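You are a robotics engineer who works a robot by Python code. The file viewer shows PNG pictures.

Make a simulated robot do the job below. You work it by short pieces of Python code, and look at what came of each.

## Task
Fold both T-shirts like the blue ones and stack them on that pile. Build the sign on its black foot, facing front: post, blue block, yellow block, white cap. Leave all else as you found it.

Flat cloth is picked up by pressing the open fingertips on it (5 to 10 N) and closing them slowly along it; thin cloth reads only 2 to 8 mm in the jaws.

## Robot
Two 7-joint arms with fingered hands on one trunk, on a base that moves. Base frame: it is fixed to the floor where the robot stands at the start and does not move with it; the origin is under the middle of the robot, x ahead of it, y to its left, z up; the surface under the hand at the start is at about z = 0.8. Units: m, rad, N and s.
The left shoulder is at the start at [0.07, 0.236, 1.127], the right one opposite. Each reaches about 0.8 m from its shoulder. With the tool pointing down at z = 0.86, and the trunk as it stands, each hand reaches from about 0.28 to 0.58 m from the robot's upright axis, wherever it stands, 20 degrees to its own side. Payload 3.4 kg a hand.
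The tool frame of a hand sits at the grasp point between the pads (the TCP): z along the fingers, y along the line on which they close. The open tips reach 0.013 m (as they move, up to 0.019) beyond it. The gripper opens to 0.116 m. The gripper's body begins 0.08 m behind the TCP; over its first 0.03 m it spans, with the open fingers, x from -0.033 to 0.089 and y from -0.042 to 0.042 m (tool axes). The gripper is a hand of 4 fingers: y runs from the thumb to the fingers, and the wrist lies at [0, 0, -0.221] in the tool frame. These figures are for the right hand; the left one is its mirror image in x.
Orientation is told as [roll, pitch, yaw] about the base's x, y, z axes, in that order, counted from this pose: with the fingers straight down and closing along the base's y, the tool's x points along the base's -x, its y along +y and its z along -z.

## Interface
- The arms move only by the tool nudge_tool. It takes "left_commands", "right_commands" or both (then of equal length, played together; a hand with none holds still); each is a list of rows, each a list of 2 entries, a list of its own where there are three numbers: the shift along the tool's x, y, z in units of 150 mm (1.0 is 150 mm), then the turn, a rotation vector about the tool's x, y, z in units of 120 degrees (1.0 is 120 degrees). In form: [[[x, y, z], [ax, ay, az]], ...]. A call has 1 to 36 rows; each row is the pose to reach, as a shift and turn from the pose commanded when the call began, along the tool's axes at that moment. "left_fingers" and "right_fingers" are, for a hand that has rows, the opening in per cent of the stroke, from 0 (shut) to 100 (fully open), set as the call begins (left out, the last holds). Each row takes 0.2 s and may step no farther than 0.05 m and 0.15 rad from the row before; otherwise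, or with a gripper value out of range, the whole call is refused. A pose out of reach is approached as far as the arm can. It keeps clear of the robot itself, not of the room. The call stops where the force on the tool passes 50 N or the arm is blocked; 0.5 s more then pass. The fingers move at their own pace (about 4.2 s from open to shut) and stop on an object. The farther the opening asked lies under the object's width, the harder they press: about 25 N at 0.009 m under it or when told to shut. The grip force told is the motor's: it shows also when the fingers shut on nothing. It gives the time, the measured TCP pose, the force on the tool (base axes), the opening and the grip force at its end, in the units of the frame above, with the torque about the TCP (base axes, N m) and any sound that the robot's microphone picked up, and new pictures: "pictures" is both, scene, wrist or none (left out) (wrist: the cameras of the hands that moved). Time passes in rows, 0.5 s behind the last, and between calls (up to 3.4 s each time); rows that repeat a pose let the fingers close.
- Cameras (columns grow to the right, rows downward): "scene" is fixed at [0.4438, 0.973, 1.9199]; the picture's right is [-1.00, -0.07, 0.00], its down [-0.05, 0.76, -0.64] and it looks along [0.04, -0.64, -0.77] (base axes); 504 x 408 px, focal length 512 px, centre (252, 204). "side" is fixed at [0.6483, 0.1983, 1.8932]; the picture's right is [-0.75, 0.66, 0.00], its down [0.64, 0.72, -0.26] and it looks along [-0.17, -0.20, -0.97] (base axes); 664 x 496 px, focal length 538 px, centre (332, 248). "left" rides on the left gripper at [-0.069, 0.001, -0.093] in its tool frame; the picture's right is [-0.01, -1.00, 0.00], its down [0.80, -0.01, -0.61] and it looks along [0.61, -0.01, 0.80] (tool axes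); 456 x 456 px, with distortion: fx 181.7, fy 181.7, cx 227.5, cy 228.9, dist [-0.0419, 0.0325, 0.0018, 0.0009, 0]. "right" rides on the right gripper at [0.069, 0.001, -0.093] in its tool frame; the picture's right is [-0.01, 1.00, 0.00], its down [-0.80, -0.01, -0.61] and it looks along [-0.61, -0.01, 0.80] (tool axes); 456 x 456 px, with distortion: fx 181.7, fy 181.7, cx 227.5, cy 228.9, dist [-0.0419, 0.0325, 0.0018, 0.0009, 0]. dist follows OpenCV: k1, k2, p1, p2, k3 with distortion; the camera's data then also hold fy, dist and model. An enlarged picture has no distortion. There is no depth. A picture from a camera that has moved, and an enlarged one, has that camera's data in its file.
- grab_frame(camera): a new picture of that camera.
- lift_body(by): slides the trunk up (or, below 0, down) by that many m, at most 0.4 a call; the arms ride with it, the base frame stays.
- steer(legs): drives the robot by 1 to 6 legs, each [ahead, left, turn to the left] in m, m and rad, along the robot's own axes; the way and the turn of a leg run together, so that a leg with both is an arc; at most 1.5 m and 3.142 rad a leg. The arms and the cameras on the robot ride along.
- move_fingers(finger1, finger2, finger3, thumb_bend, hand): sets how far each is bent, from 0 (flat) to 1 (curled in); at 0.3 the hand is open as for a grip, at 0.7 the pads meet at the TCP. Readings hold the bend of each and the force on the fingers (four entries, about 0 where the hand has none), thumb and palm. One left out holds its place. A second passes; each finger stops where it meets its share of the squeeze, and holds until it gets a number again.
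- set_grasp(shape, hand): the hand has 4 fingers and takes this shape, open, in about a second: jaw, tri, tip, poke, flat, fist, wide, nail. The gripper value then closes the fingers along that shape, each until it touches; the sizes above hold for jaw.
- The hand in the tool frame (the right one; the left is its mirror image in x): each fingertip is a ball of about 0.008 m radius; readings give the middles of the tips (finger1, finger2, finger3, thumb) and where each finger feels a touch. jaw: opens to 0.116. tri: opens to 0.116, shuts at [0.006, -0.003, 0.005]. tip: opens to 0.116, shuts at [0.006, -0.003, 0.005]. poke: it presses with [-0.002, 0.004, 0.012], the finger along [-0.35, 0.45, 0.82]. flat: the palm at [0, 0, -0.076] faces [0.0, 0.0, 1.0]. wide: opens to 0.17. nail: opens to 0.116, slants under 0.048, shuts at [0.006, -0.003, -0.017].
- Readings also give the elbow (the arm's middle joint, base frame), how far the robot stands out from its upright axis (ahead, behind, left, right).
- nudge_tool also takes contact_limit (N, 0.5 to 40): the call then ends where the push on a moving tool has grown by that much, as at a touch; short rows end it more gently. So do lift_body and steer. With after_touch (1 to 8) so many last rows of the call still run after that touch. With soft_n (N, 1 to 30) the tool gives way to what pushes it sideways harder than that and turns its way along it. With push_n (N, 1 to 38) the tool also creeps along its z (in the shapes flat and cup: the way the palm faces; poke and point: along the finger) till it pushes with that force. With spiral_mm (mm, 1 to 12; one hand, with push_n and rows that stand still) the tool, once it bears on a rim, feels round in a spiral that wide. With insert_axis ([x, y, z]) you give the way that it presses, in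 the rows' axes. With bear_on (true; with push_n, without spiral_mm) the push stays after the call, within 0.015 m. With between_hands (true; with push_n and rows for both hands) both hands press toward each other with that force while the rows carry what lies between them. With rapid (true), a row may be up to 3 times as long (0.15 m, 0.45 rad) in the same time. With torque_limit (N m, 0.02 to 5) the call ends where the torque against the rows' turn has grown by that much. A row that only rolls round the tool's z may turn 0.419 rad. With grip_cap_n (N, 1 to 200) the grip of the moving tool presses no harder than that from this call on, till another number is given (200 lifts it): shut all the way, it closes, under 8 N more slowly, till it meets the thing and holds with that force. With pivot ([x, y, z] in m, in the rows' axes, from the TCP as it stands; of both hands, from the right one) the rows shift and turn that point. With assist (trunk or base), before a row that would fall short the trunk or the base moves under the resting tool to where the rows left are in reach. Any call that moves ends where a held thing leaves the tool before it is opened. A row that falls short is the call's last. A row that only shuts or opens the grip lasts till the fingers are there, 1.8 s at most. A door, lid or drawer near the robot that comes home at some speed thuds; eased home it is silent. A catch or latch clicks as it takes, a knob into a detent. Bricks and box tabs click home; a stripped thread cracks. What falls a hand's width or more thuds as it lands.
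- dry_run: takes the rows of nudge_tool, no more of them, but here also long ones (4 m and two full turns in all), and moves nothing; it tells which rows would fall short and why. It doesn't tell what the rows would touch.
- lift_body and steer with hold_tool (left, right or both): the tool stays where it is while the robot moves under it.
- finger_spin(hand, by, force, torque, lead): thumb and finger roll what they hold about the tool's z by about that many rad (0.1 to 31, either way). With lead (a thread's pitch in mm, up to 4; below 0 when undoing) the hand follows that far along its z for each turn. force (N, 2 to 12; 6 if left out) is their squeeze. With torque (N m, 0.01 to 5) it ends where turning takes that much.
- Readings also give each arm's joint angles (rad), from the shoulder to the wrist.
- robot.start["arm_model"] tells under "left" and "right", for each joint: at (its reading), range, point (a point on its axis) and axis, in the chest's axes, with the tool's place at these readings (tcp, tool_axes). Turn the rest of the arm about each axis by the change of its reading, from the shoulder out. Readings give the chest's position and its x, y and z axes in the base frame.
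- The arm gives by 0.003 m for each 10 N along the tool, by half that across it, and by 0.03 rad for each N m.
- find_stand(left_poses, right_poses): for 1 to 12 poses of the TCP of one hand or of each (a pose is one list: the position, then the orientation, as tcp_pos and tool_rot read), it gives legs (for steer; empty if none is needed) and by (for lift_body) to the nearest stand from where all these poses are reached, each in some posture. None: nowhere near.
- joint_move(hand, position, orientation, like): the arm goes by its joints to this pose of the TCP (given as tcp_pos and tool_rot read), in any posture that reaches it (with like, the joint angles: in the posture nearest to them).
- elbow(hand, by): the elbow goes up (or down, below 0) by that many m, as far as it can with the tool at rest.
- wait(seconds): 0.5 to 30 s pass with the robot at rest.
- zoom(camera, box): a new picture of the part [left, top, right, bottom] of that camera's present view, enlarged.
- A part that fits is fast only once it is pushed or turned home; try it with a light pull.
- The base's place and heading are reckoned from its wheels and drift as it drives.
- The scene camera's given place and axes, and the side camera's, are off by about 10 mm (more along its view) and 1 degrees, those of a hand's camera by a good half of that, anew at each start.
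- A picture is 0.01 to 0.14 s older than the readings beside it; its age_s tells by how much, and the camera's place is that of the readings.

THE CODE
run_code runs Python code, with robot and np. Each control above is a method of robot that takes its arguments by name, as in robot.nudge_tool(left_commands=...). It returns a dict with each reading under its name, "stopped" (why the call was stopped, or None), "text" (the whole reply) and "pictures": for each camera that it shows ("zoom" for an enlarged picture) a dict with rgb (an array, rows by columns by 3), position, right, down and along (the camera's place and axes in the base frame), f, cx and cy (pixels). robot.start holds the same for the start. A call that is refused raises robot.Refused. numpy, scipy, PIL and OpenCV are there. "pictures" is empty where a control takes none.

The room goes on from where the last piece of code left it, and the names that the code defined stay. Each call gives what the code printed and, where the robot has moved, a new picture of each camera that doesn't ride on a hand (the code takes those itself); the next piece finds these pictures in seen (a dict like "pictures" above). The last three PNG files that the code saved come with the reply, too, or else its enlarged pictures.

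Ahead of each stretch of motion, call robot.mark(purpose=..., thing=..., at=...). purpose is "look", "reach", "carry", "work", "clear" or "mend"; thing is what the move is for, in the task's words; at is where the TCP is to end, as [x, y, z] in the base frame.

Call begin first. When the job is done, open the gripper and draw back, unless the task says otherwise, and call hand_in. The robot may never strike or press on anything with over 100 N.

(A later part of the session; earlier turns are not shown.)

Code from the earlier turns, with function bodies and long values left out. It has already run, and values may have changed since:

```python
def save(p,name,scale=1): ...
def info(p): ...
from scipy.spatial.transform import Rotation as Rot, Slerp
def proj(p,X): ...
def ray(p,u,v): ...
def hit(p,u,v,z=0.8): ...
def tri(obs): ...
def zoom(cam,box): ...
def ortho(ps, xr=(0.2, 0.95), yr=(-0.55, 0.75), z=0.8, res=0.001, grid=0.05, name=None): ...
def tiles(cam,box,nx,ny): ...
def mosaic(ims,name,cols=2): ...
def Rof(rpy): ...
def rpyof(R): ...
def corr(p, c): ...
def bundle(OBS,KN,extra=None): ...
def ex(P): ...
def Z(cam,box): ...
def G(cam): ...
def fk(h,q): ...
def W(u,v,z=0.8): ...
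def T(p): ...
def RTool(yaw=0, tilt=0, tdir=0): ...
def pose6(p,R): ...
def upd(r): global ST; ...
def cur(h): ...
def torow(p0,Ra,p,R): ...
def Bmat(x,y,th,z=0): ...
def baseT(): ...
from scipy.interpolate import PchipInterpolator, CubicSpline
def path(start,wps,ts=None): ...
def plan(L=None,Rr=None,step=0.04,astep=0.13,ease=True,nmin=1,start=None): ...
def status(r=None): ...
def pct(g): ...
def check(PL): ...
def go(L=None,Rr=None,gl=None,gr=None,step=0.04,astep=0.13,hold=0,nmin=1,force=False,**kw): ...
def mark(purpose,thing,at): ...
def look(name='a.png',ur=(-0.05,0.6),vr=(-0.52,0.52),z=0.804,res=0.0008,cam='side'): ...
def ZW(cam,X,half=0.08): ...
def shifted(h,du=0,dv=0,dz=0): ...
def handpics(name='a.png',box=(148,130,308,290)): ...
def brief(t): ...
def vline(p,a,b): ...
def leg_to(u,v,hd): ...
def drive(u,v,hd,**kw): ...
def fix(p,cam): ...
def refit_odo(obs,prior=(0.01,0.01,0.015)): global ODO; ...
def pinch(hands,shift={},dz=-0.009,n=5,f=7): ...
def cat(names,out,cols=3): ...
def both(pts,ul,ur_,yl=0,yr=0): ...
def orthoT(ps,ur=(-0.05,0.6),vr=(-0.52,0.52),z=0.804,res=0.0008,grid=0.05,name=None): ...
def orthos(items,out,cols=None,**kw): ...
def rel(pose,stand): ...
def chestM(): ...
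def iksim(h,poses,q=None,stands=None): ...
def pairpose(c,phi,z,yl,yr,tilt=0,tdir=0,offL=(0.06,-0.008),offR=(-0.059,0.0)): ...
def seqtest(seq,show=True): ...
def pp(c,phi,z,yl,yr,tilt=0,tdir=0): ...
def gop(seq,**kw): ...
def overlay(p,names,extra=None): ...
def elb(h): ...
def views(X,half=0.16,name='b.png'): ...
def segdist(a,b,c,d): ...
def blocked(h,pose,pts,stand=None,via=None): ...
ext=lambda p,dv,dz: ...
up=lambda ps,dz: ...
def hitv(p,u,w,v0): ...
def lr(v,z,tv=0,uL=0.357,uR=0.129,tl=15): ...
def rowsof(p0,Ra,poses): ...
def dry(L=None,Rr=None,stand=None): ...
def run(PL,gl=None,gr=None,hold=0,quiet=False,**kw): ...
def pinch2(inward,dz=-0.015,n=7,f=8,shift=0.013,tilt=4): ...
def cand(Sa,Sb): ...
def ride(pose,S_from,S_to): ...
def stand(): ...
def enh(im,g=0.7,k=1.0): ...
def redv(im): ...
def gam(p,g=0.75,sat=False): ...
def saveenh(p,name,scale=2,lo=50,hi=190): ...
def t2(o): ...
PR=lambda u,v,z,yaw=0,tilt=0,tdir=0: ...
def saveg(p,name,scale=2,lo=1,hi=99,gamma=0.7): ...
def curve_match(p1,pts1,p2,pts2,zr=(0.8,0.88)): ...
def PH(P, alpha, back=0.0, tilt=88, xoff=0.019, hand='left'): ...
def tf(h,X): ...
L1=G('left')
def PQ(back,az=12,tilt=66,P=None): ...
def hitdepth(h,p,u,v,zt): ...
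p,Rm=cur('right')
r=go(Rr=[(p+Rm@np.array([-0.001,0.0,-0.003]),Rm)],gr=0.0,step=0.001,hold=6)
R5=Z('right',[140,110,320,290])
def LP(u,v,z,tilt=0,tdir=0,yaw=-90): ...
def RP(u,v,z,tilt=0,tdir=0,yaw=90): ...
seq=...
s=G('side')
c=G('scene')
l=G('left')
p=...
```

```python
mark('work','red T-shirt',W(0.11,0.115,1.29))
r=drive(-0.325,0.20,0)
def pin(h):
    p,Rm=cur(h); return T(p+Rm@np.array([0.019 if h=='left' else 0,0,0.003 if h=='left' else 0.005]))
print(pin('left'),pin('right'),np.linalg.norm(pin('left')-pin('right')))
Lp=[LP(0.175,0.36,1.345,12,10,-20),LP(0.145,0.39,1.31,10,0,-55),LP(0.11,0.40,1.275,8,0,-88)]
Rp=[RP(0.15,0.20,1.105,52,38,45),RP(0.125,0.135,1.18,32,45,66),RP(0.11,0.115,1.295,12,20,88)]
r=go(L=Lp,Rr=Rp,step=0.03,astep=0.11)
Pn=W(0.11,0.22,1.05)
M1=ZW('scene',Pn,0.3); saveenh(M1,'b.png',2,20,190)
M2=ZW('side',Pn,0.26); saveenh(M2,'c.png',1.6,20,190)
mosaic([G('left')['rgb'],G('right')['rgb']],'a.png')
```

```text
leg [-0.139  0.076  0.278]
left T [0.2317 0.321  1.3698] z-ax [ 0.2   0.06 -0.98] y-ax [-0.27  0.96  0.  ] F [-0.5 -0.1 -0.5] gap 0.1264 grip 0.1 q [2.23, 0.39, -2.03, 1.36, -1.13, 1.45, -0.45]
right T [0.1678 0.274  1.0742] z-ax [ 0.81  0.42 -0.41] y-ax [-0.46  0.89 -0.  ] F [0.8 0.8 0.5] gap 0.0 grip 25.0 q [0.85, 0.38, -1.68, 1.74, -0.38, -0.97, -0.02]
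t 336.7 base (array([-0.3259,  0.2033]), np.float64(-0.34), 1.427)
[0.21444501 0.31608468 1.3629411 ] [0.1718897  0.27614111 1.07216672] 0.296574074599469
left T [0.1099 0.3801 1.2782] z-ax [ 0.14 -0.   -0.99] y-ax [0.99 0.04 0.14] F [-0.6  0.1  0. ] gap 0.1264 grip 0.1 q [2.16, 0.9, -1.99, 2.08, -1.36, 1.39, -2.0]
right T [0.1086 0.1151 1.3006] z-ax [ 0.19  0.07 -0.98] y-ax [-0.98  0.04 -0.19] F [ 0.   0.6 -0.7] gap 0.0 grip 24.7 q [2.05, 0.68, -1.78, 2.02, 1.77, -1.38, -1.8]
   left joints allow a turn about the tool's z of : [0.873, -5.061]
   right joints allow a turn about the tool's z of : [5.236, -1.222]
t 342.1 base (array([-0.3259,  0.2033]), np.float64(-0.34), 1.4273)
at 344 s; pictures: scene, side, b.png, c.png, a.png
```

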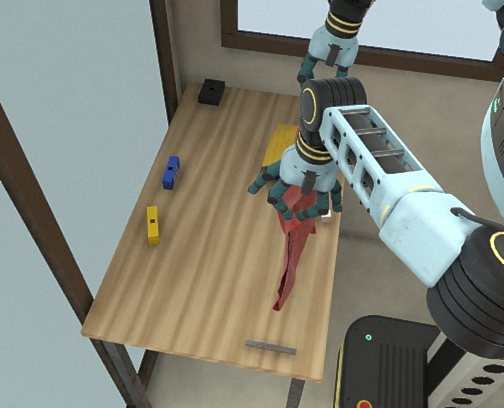

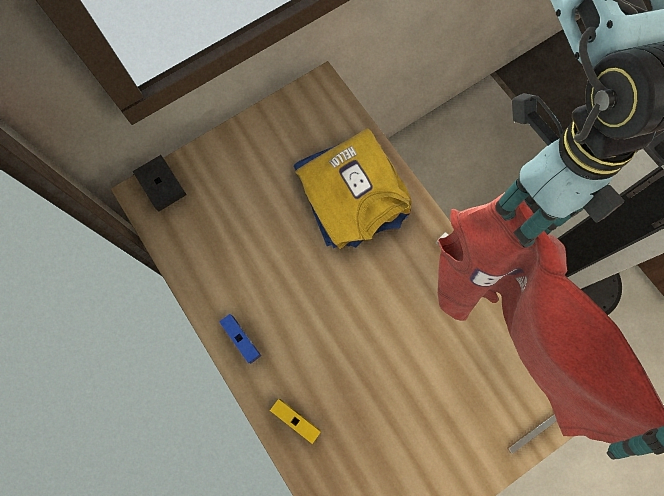

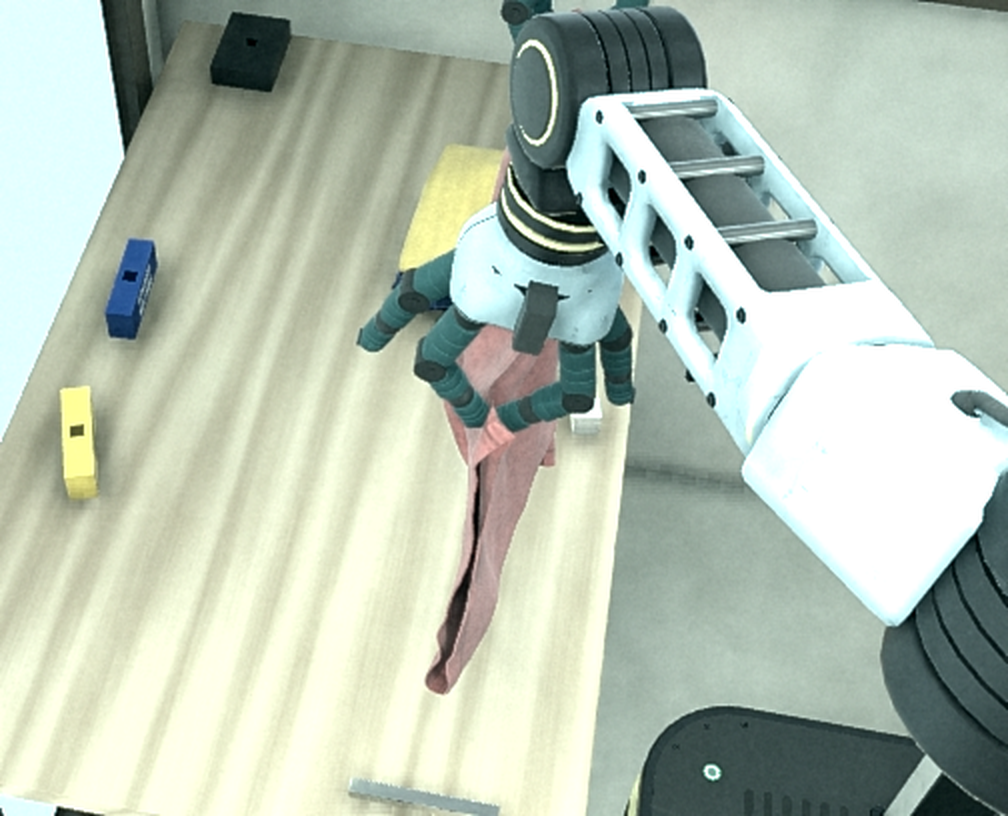

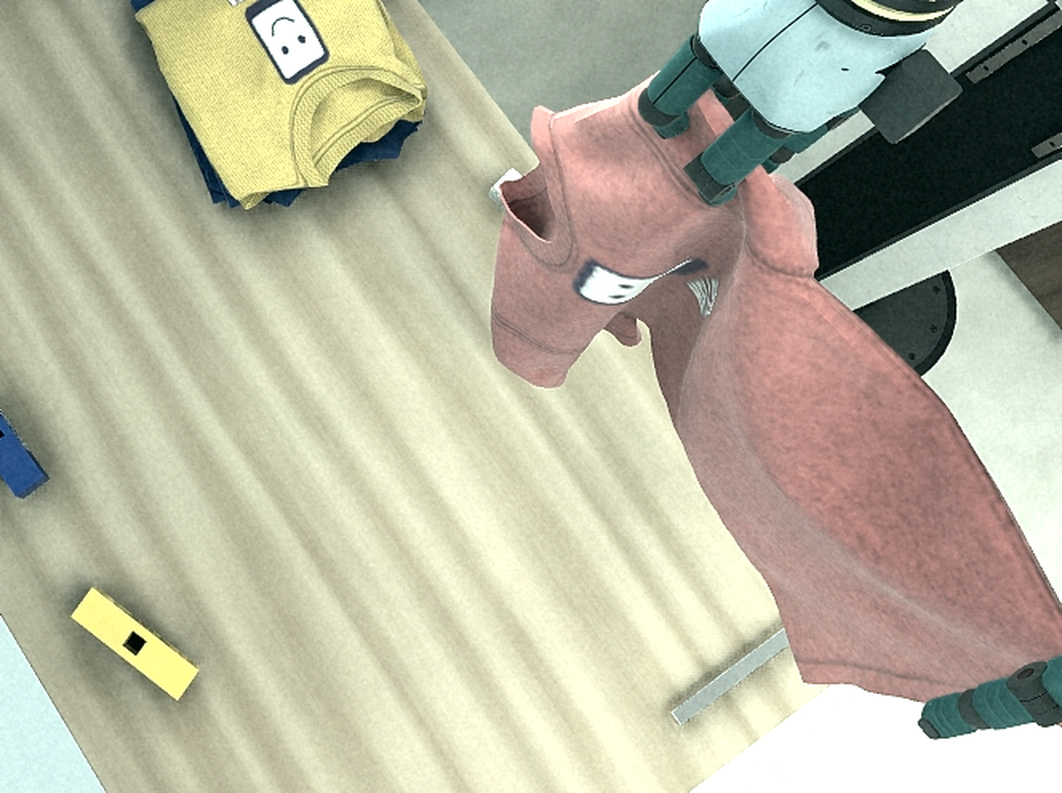

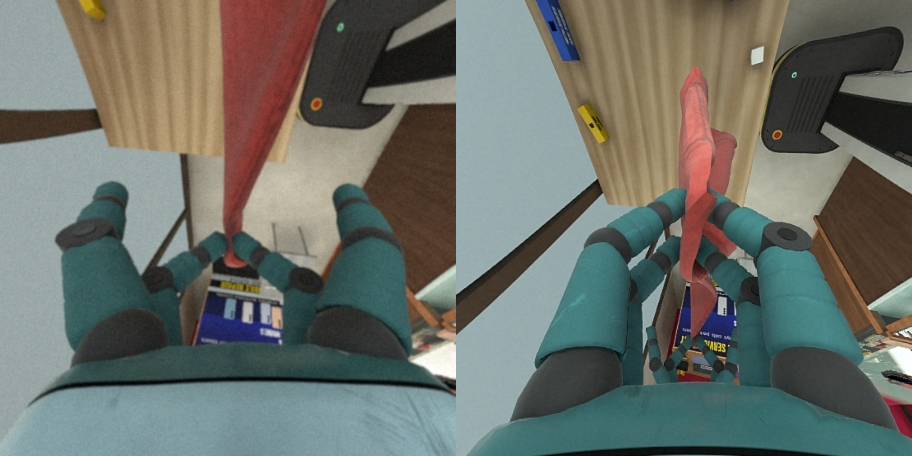

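```python
r=go(L=[LP(0.10,0.405,1.245,8,0,-88)],Rr=[RP(0.10,0.108,1.315,12,-20,88)],step=0.012)
print(pin('left'),pin('right'),np.linalg.norm(pin('left')-pin('right')))
Pn=W(0.11,0.2,1.03)
M1=ZW('scene',Pn,0.2); saveenh(M1,'b.png',2,20,190)
M2=ZW('side',Pn,0.24); saveenh(M2,'c.png',2,20,190)
R6=Z('right',[170,30,330,230]); saveenh(R6,'a.png',2,20,220)
```

```text
left T [0.101  0.3862 1.2473] z-ax [ 0.14 -0.   -0.99] y-ax [0.99 0.04 0.14] F [-1.5 -0.   0.4] gap 0.1264 grip 0.1 q [2.12, 0.94, -2.03, 2.14, -1.44, 1.34, -1.97]
right T [0.099  0.1082 1.3198] z-ax [ 0.2  -0.07 -0.98] y-ax [-0.98  0.03 -0.2 ] F [-0.7  0.1 -0.8] gap 0.0 grip 25.3 q [2.13, 0.59, -1.8, 1.99, 1.82, -1.51, -1.77]
   left joints allow a turn about the tool's z of : [1.047, -5.061]
   right joints allow a turn about the tool's z of : [5.236, -1.222]
t 345.9 base (array([-0.3259,  0.2033]), np.float64(-0.34), 1.4275)
[0.10070684 0.40513282 1.24419685] [0.10003747 0.10786816 1.31491298] 0.3055609585153457
at 347 s; pictures: scene, side, b.png, c.png, a.png
```

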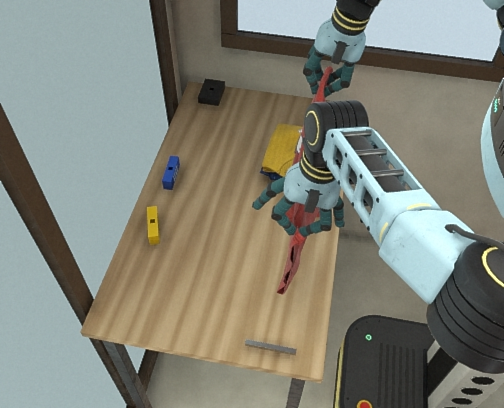

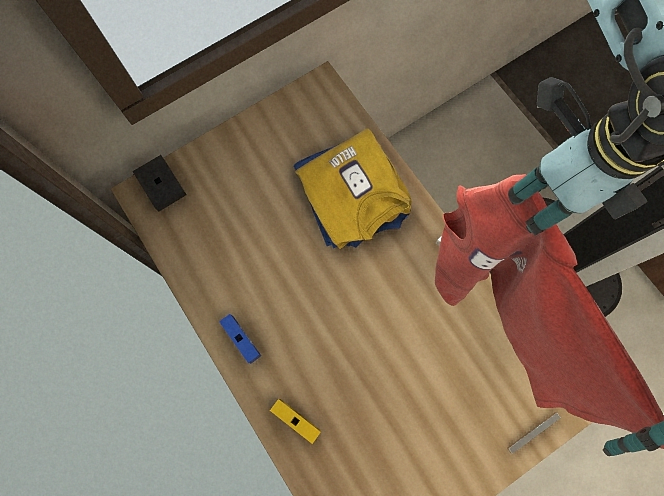

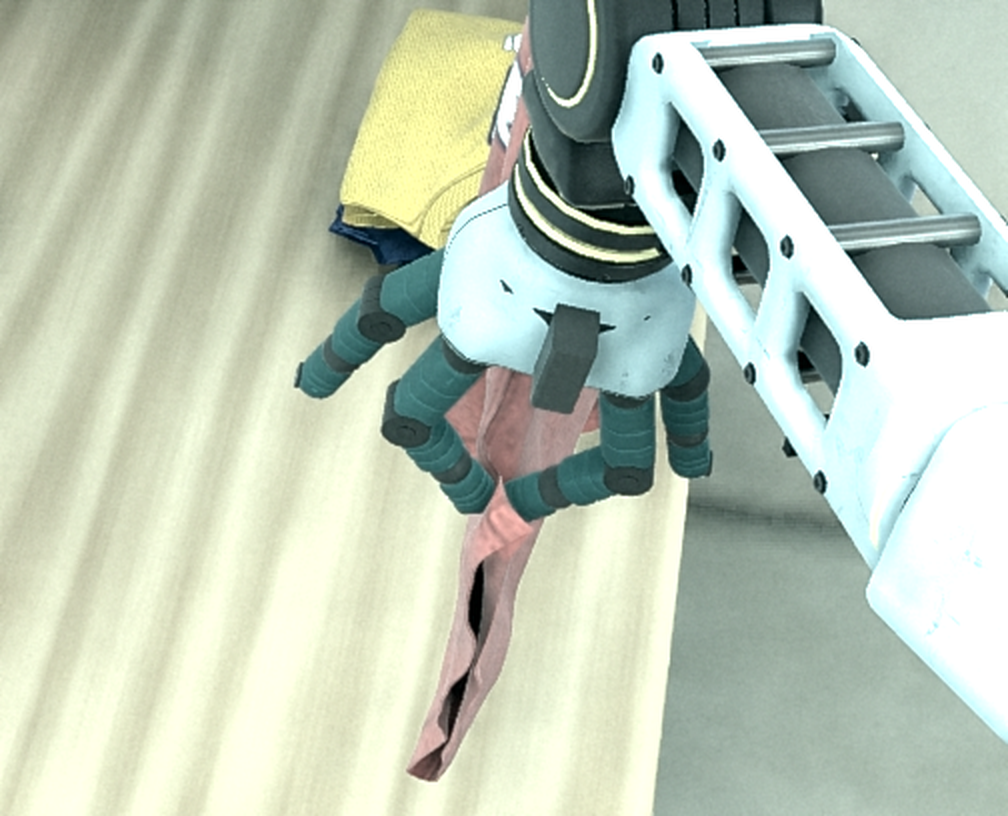

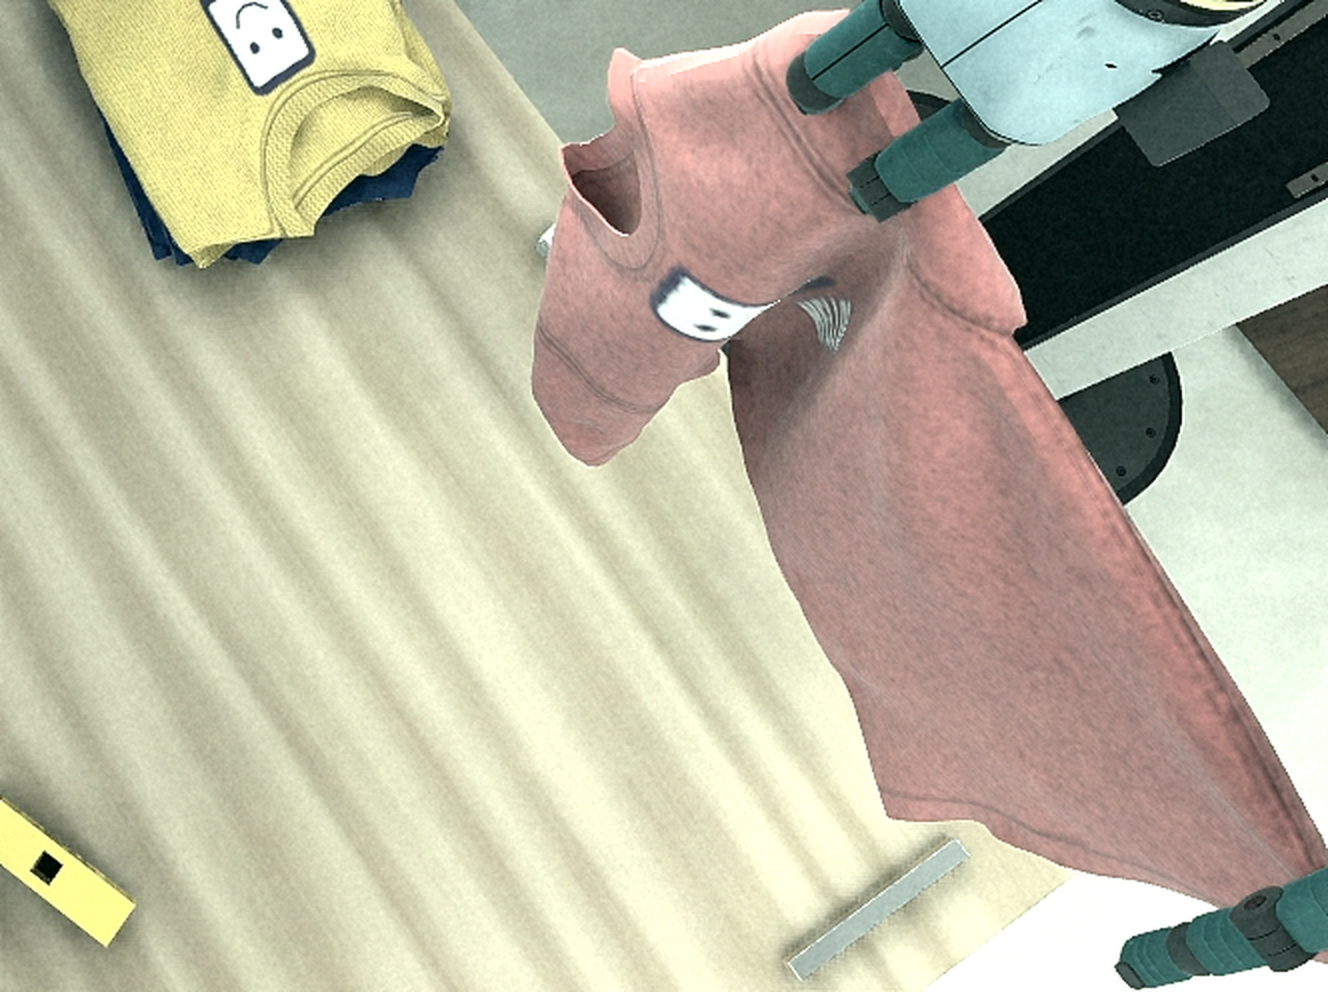

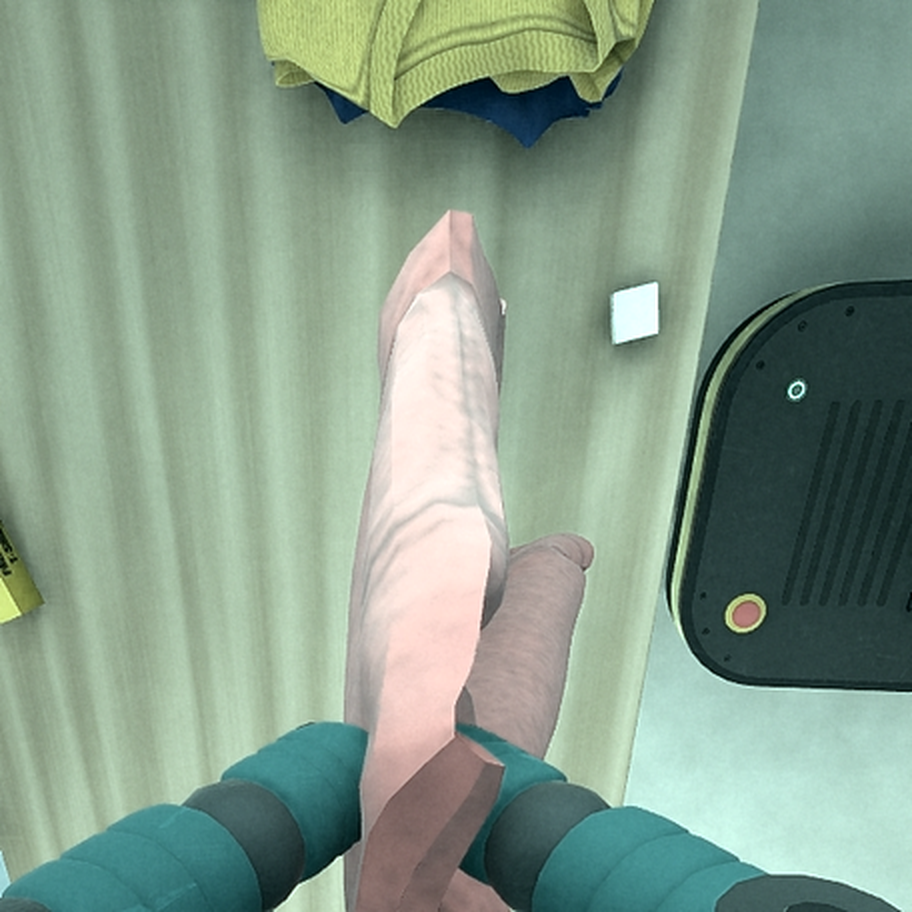

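```python
r=go(L=[LP(0.09,0.405,1.29,8,-40,-88)],Rr=[RP(0.09,0.10,1.285,26,-75,88)],step=0.012,astep=0.07)
print(pin('left'),pin('right'),np.linalg.norm(pin('left')-pin('right')))
Pn=W(0.11,0.2,1.03)
M1=ZW('scene',Pn,0.2); saveenh(M1,'b.png',2,20,190)
M2=ZW('side',Pn,0.24); saveenh(M2,'c.png',2,20,190)
R6=Z('right',[150,60,310,260]); saveenh(R6,'a.png',2,20,220)
```

```text
left T [0.0902 0.3869 1.2948] z-ax [ 0.11 -0.08 -0.99] y-ax [0.99 0.04 0.1 ] F [ 0.1  0.  -0.1] gap 0.1264 grip 0.0 q [2.21, 1.0, -1.97, 2.12, -1.27, 1.4, -2.06]
right T [0.0894 0.1029 1.2895] z-ax [ 0.11 -0.42 -0.9 ] y-ax [-0.99  0.01 -0.13] F [-1.5  0.2  0.3] gap 0.0 grip 24.9 q [2.11, 0.3, -1.91, 1.84, 1.85, -1.71, -1.71]
   left joints allow a turn about the tool's z of : [0.873, -5.236]
   right joints allow a turn about the tool's z of : [5.061, -1.222]
t 349.1 base (array([-0.3259,  0.2033]), np.float64(-0.34), 1.4267)
[0.09001399 0.40560949 1.29019556] [0.08993714 0.1008101  1.2850017 ] 0.30484364756012516
at 349 s; pictures: scene, side, b.png, c.png, a.png
```

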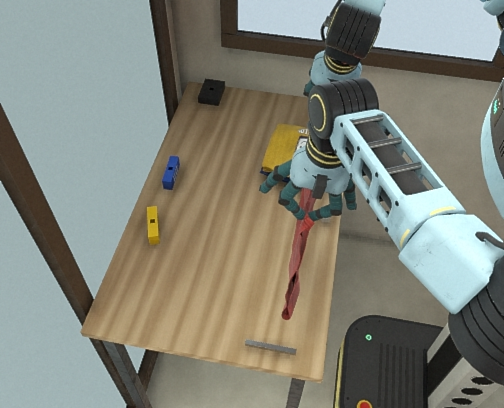

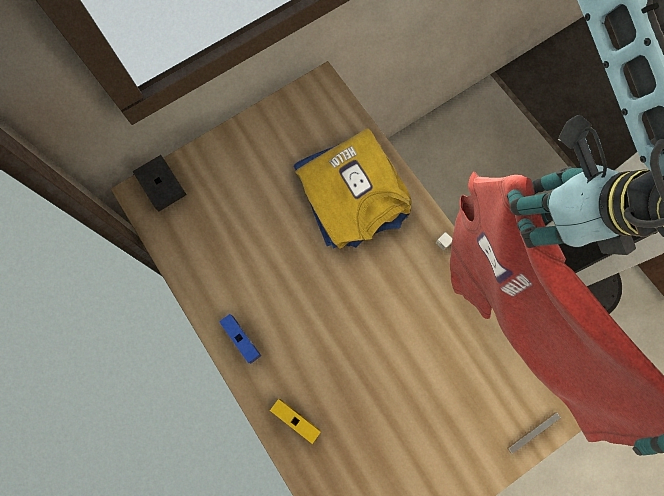

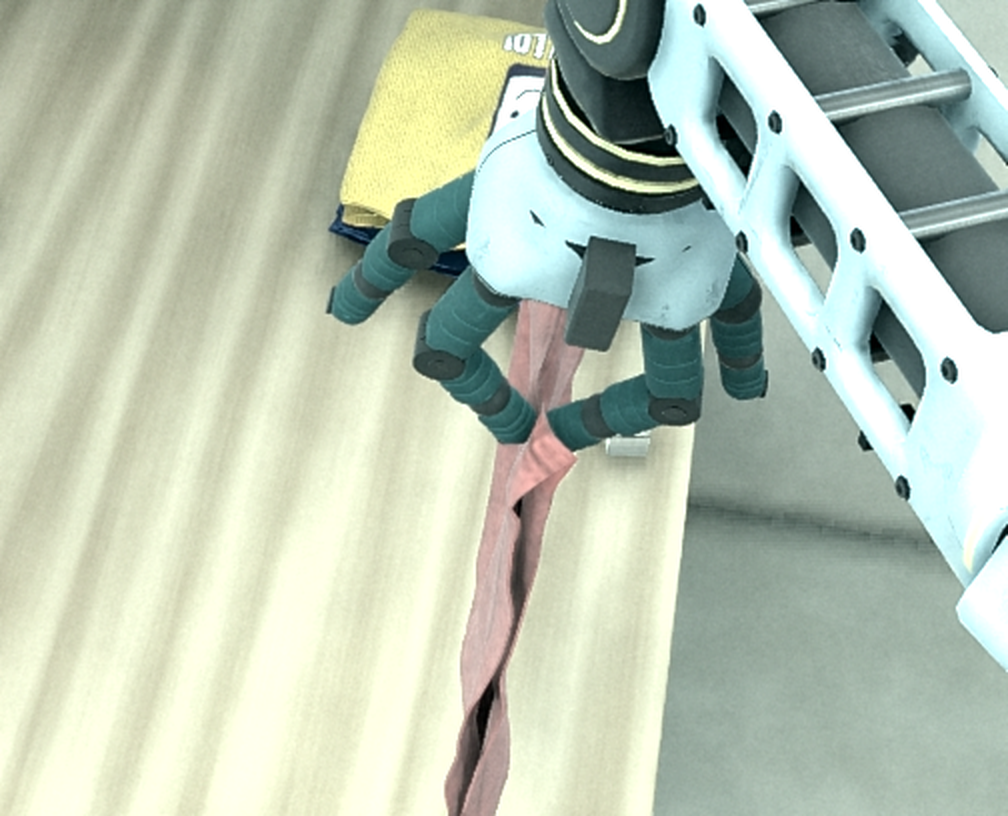

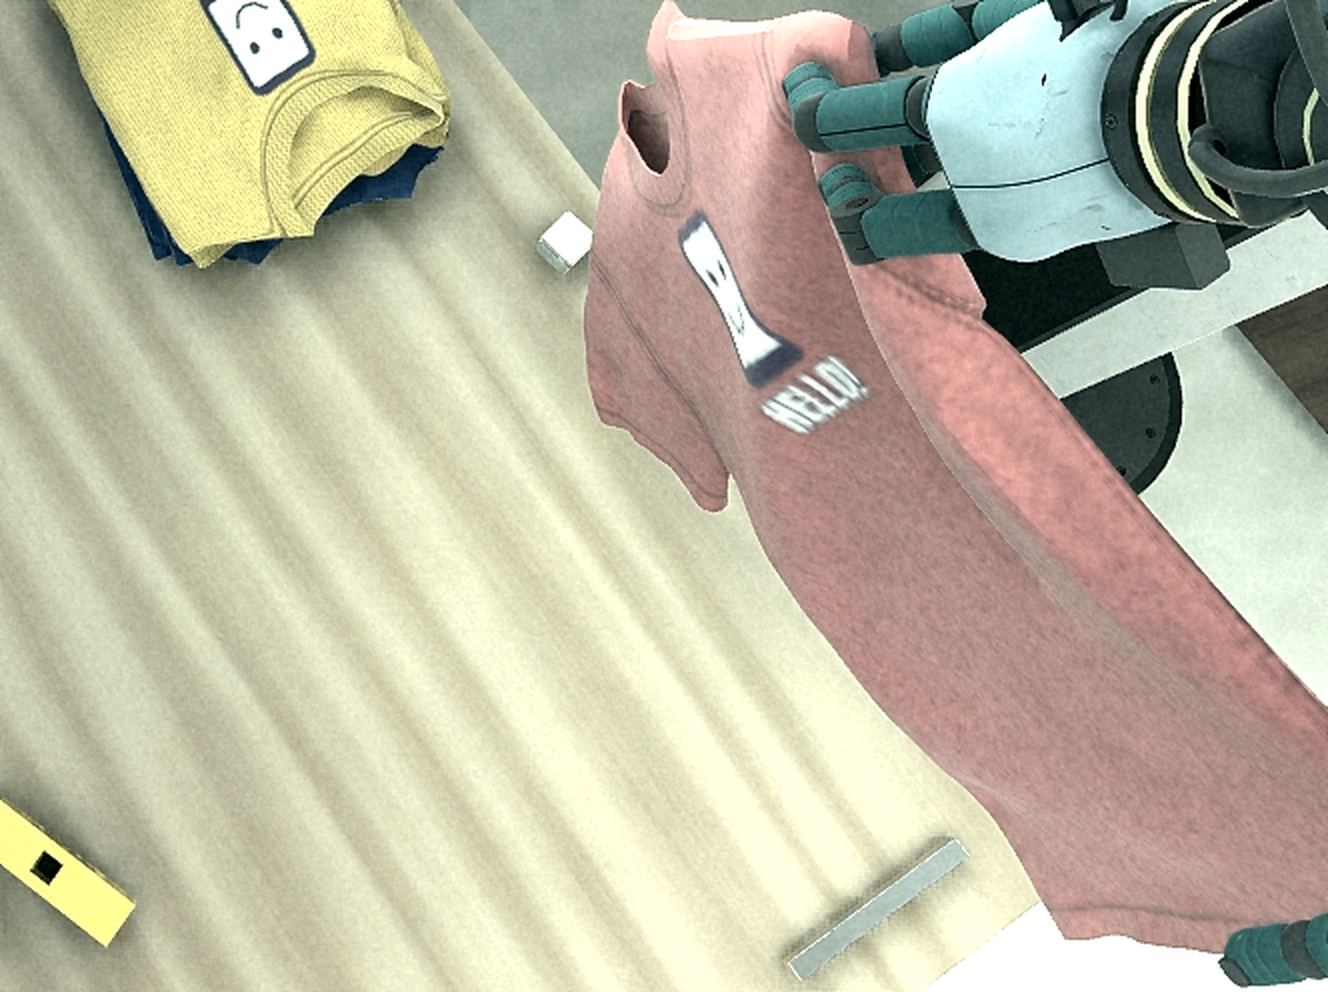

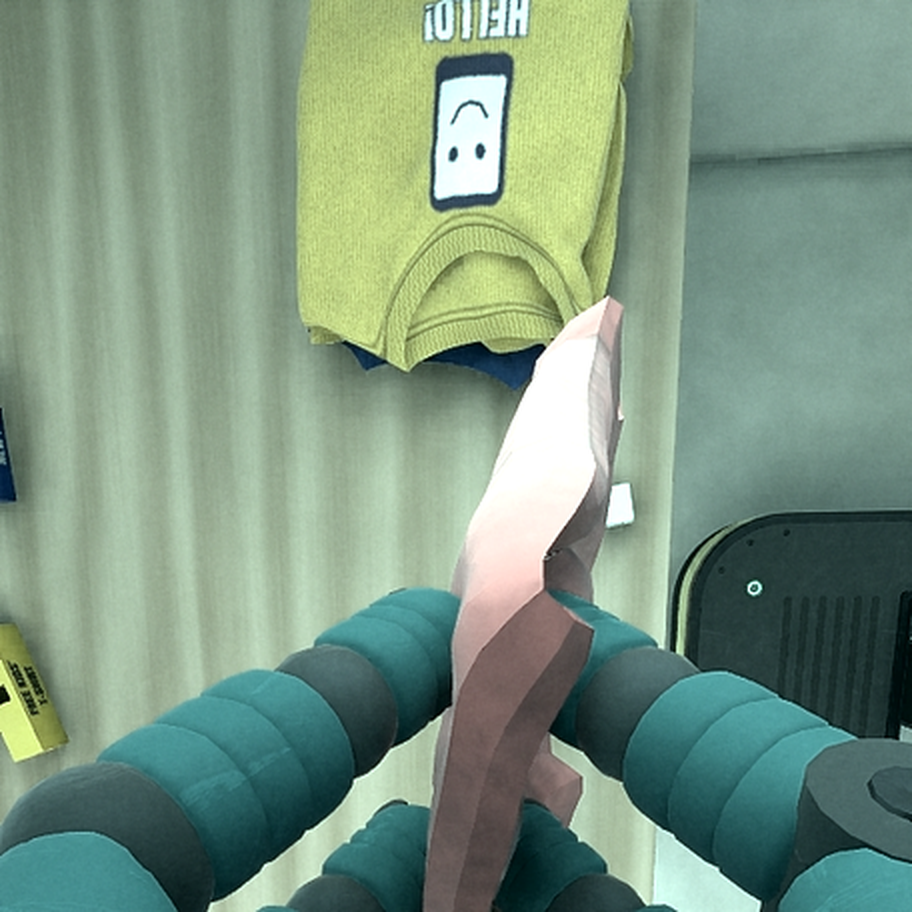

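```python
def hitu(p,a,b,u0):
    o=T(np.array(p['position'])); X=T(hit(p,a,b,0.8)); d=X-o
    return o+d*(u0-o[0])/d[0]
for k,px in {'N':(1065,938),'pit':(730,475),'cufflo':(712,510),'cuffhi':(603,420),'armtop':(592,255),'coln':(625,82),'colf':(668,2),'neck':(665,172),'print':(775,375),'farpit':(982,318)}.items():
    print(k,[np.round(hitu(M2,px[0]/2,px[1]/2,u0),3) for u0 in (0.08,0.10)])
sc=G('scene'); Nn=Z('scene',[255,255,335,335]); save(Nn,'a.png',1.5)
```

```text
N [array([0.08 , 0.463, 0.906]), array([0.1  , 0.443, 0.969])]
pit [array([0.08 , 0.189, 0.924]), array([0.1  , 0.187, 0.986])]
cufflo [array([0.08 , 0.201, 0.861]), array([0.1  , 0.198, 0.928])]
cuffhi [array([0.08 , 0.126, 0.794]), array([0.1  , 0.128, 0.864])]
armtop [array([0.08 , 0.059, 0.961]), array([0.1  , 0.065, 1.02 ])]
coln [array([0.08 , 0.024, 1.134]), array([0.1  , 0.032, 1.183])]
colf [array([0.08 , 0.021, 1.216]), array([0.1  , 0.03 , 1.259])]
neck [array([0.08 , 0.062, 1.107]), array([0.1  , 0.068, 1.158])]
print [array([0.08 , 0.16 , 1.063]), array([0.1  , 0.16 , 1.116])]
farpit [array([0.08 , 0.183, 1.254]), array([0.1  , 0.182, 1.295])]
at 349 s; pictures: a.png
```

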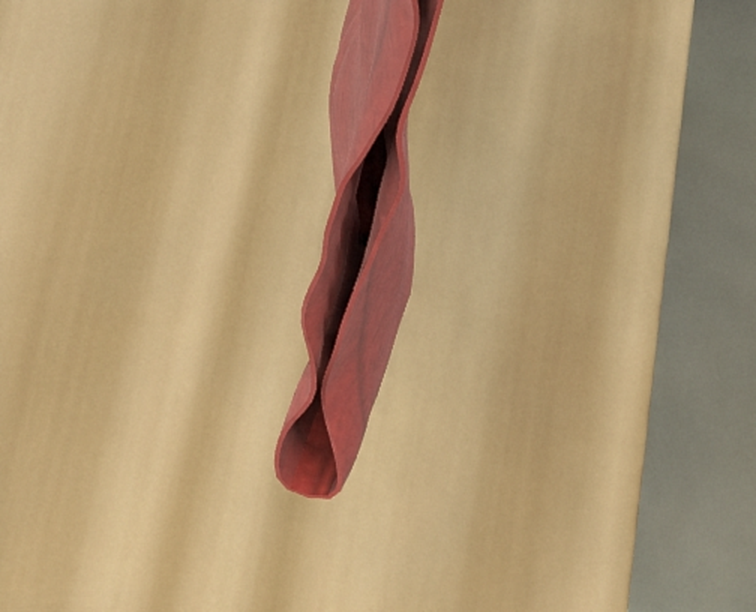

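```python
def RP2(u,v,z,fw=0,side=24):
    Rm=RTool(0,fw,0)@RTool(0,0,0).T@RTool(89,side,-90)
    return (W(u,v,z)-Rm@np.array([0,0,0.005]),Rm)
def LP2(u,v,z,fw=0,side=4):
    Rm=RTool(0,fw,0)@RTool(0,0,0).T@RTool(-88,side,-90)
    return (W(u,v,z)-Rm@np.array([0.019,0,0.003]),Rm)
vL,vR=0.390,0.086
path=[(0.055,1.25,7),(0.056,1.212,7),(0.085,1.187,9),(0.16,1.115,14),(0.265,1.01,22)]
Lp=[LP2(u,vL,z,f) for u,z,f in path]; Rp=[RP2(u,vR,z+0.012,f) for u,z,f in path]
print(dry(L=Lp,Rr=Rp))
mark('work','red T-shirt',W(0.32,0.086,0.83))
r=go(L=Lp,Rr=Rp,step=0.02)
orthos([(G('side'),'side')],'a.png') if False else None
Pn=W(0.18,0.21,0.85)
M2=ZW('side',Pn,0.25); saveenh(M2,'c.png',2,20,190)
M1=ZW('scene',Pn,0.22); saveenh(M1,'b.png',2,20,190)
```

```text
every row is in reach
Traceback (most recent call last):
  File "code137", line 12, in <module>
    r=go(L=Lp,Rr=Rp,step=0.02)
  File "code12", line 61, in go
    PL=plan(L,Rr,step,astep,nmin=nmin); t=check(PL)
  File "code12", line 19, in plan
    F={h:path(S[h],H[h],ts) for h in H}
         ~~~~^^^^^^^^^^^^^^
TypeError: 'list' object is not callable
at 349 s; pictures: scene, side
```

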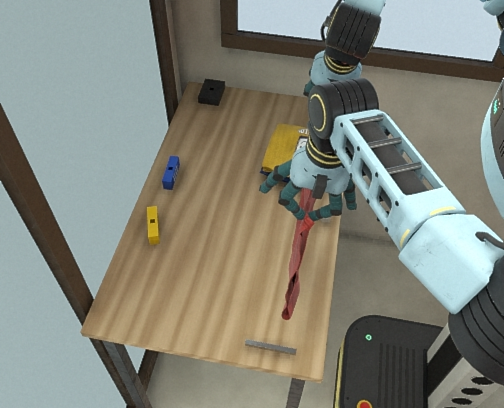

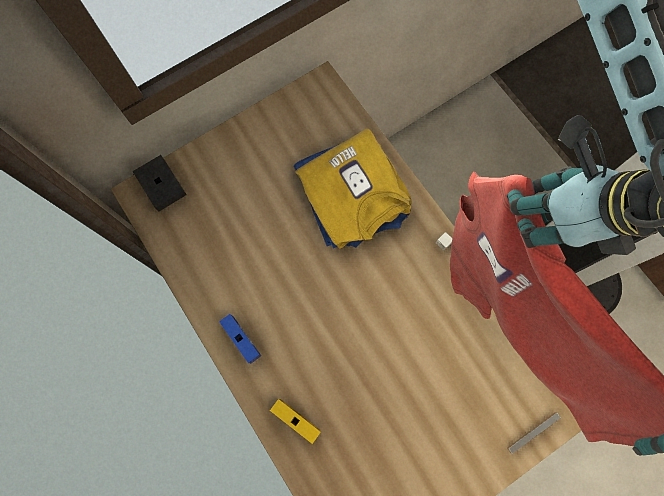

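```python
import linecache
def path(start,wps,ts=None):
    P=np.array([start[0]]+[w[0] for w in wps]); Rs=Rot.from_matrix([start[1]]+[w[1] for w in wps])
    if ts is None: ts=np.arange(len(P))
    fp=PchipInterpolator(ts,P) if len(P)>2 else (lambda t: P[0]+np.outer((t-ts[0])/(ts[1]-ts[0]),P[1]-P[0]))
    fr=Slerp(ts,Rs)
    return fp,fr
mark('work','red T-shirt',W(0.32,0.086,0.83))
r=go(L=Lp,Rr=Rp,step=0.02)
Pn=W(0.18,0.21,0.85)
M2=ZW('side',Pn,0.25); saveenh(M2,'c.png',2,20,190)
M1=ZW('scene',Pn,0.22); saveenh(M1,'b.png',2,20,190)
```

```text
left T [0.2627 0.3691 1.0143] z-ax [ 0.37 -0.07 -0.93] y-ax [0.93 0.04 0.37] F [-0.2  0.5  0.5] gap 0.1264 grip 0.2 q [1.53, 0.51, -2.19, 1.38, -1.86, 0.66, -1.99]
right T [0.2627 0.0872 1.0255] z-ax [ 0.34 -0.41 -0.85] y-ax [-0.93  0.02 -0.38] F [-2.  -0.1  0.3] gap 0.0 grip 25.1 q [1.44, 0.03, -2.16, 1.02, 1.21, -1.22, -1.81]
   left joints allow a turn about the tool's z of : [1.047, -5.76]
   right joints allow a turn about the tool's z of : [5.411, -1.222]
t 354.0 base (array([-0.3259,  0.2033]), np.float64(-0.34), 1.4269)
at 355 s; pictures: scene, side, c.png, b.png
```

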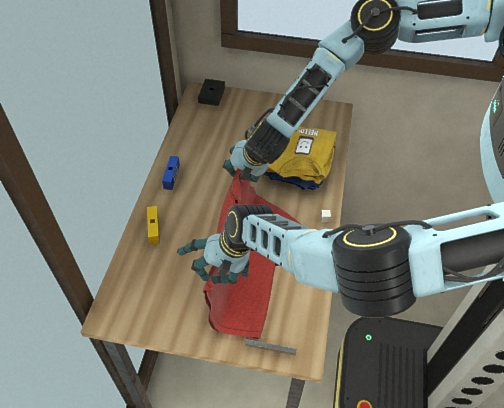

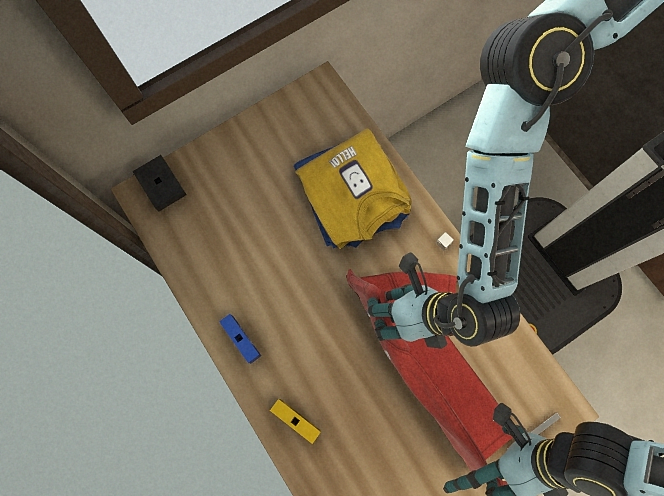

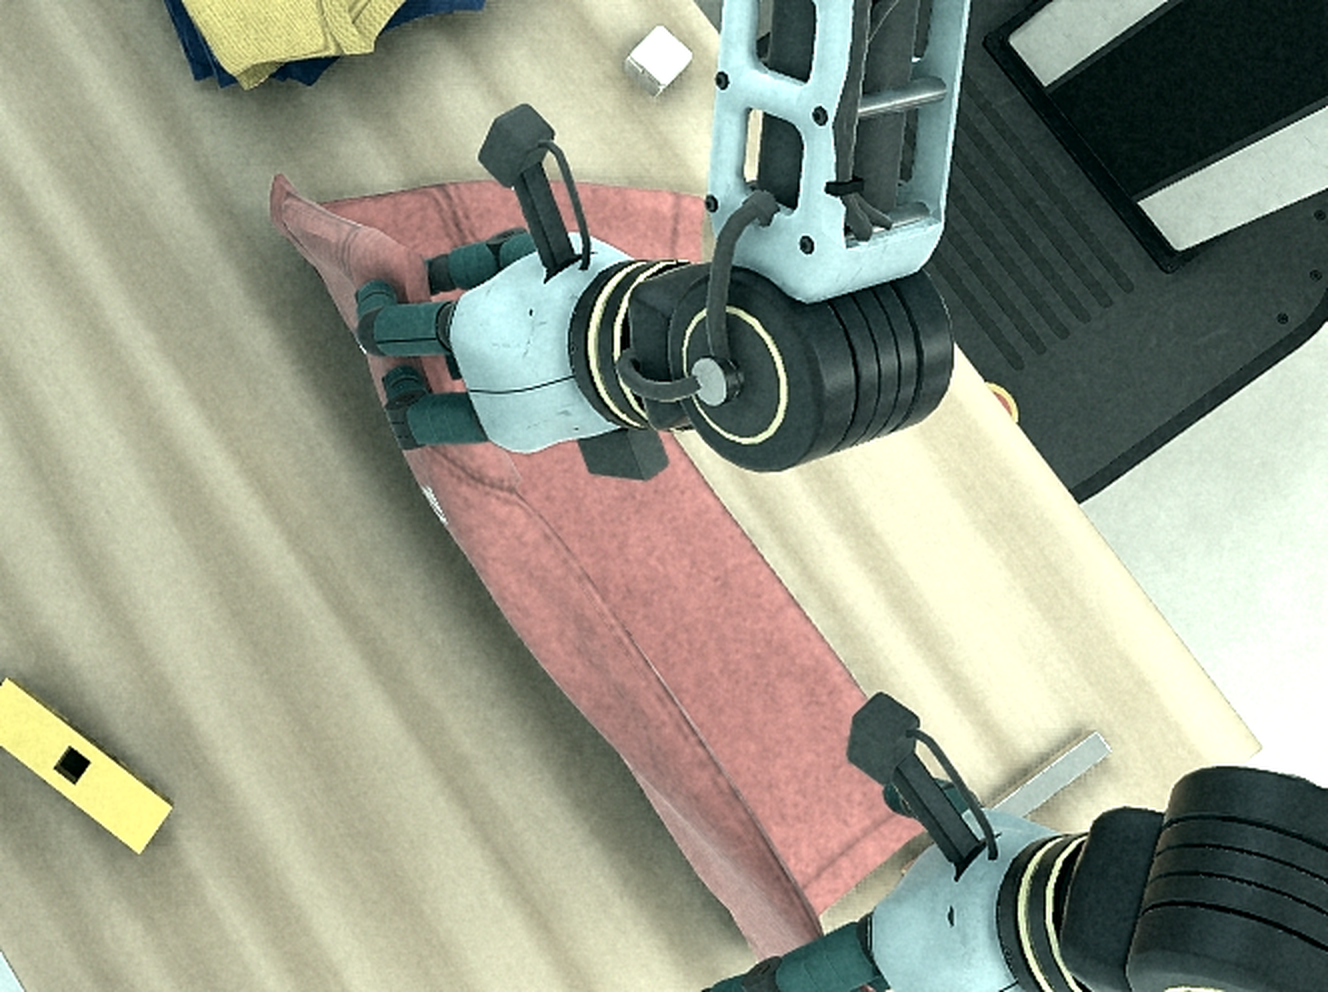

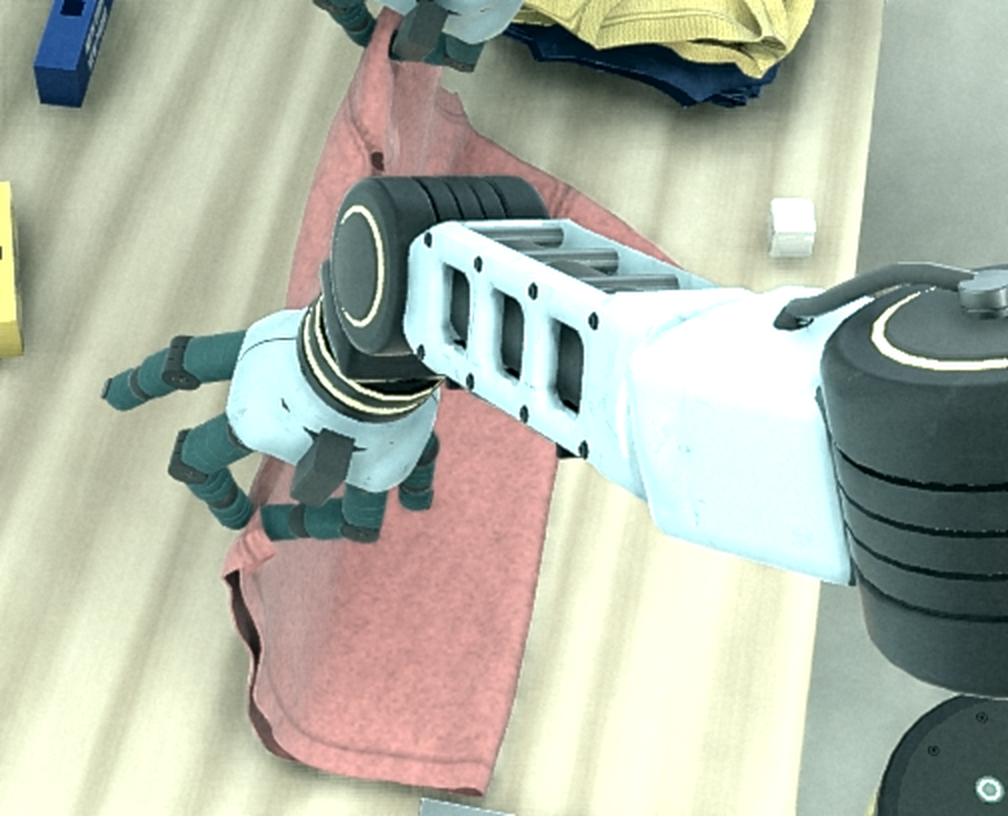

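```python
for k,(p,px) in {'seam1':(M2,(680,435)),'seam2':(M2,(865,690)),'hem':(M2,(820,915)),'hem2':(M2,(920,835)),'armtop':(M2,(460,182)),'cuff':(M2,(680,195)),'N':(M1,(485,795)),'seam3':(M1,(558,455)),'coln':(M1,(455,92)),'hemc':(M1,(300,768)),'arm':(M1,(565,183))}.items():
    print(k,np.round(T(hit(p,px[0]/2,px[1]/2,0.805)),3))
r=drive(-0.17,0.20,0,hold_tool='both')
r=upd(robot.lift_body(by=-0.22,hold_tool='both')); status(r)
r=robot.move_fingers(hand='left',finger1=0.58,thumb_bend=0.58); upd(r); print(r['left_fingertips'])
print(pin('left'),pin('right'))
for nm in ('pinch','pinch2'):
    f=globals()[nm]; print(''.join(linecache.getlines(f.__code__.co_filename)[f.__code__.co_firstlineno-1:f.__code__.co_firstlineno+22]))
```

```text
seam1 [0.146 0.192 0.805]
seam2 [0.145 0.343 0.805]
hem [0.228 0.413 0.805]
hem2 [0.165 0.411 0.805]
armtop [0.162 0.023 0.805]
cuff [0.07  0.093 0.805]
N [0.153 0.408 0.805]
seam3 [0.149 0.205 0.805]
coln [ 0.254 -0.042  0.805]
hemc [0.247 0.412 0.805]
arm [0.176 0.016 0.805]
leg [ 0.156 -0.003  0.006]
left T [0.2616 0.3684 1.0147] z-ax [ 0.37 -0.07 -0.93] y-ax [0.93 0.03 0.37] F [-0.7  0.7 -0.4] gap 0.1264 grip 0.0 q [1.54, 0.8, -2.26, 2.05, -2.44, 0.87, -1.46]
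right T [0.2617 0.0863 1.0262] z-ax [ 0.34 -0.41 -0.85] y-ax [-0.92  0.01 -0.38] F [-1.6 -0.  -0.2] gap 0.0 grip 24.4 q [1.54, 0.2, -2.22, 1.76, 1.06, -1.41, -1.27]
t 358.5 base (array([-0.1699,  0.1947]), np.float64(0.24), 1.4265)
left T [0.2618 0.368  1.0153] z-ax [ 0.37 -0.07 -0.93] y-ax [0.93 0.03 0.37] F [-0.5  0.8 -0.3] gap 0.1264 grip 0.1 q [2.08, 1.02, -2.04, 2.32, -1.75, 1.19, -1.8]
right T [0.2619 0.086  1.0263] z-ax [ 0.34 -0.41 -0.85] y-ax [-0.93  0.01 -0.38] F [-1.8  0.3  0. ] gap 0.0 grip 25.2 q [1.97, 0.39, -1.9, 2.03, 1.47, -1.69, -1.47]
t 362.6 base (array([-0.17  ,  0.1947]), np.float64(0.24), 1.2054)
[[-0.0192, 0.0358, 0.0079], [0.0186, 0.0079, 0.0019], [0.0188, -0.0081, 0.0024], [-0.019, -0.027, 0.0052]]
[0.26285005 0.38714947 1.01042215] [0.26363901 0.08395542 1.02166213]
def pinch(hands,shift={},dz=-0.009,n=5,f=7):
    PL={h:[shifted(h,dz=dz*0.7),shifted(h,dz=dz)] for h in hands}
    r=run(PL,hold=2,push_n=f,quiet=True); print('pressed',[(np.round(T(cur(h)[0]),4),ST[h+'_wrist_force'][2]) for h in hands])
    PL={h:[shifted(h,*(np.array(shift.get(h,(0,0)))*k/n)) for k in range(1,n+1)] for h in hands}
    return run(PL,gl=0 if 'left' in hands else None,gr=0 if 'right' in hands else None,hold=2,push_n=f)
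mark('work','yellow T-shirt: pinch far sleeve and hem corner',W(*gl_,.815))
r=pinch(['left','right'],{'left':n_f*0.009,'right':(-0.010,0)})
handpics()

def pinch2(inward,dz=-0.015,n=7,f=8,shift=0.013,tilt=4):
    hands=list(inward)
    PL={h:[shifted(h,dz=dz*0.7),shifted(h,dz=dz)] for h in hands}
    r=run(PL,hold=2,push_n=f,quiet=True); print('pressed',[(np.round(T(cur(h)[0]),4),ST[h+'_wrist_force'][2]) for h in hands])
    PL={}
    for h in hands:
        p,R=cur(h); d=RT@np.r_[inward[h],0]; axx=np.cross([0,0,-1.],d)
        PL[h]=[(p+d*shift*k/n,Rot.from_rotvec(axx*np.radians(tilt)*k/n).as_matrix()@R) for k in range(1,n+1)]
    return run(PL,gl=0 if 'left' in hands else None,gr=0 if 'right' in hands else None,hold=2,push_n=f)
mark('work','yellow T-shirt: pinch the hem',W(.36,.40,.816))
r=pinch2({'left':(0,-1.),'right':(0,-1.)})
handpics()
at 364 s; pictures: scene, side
```

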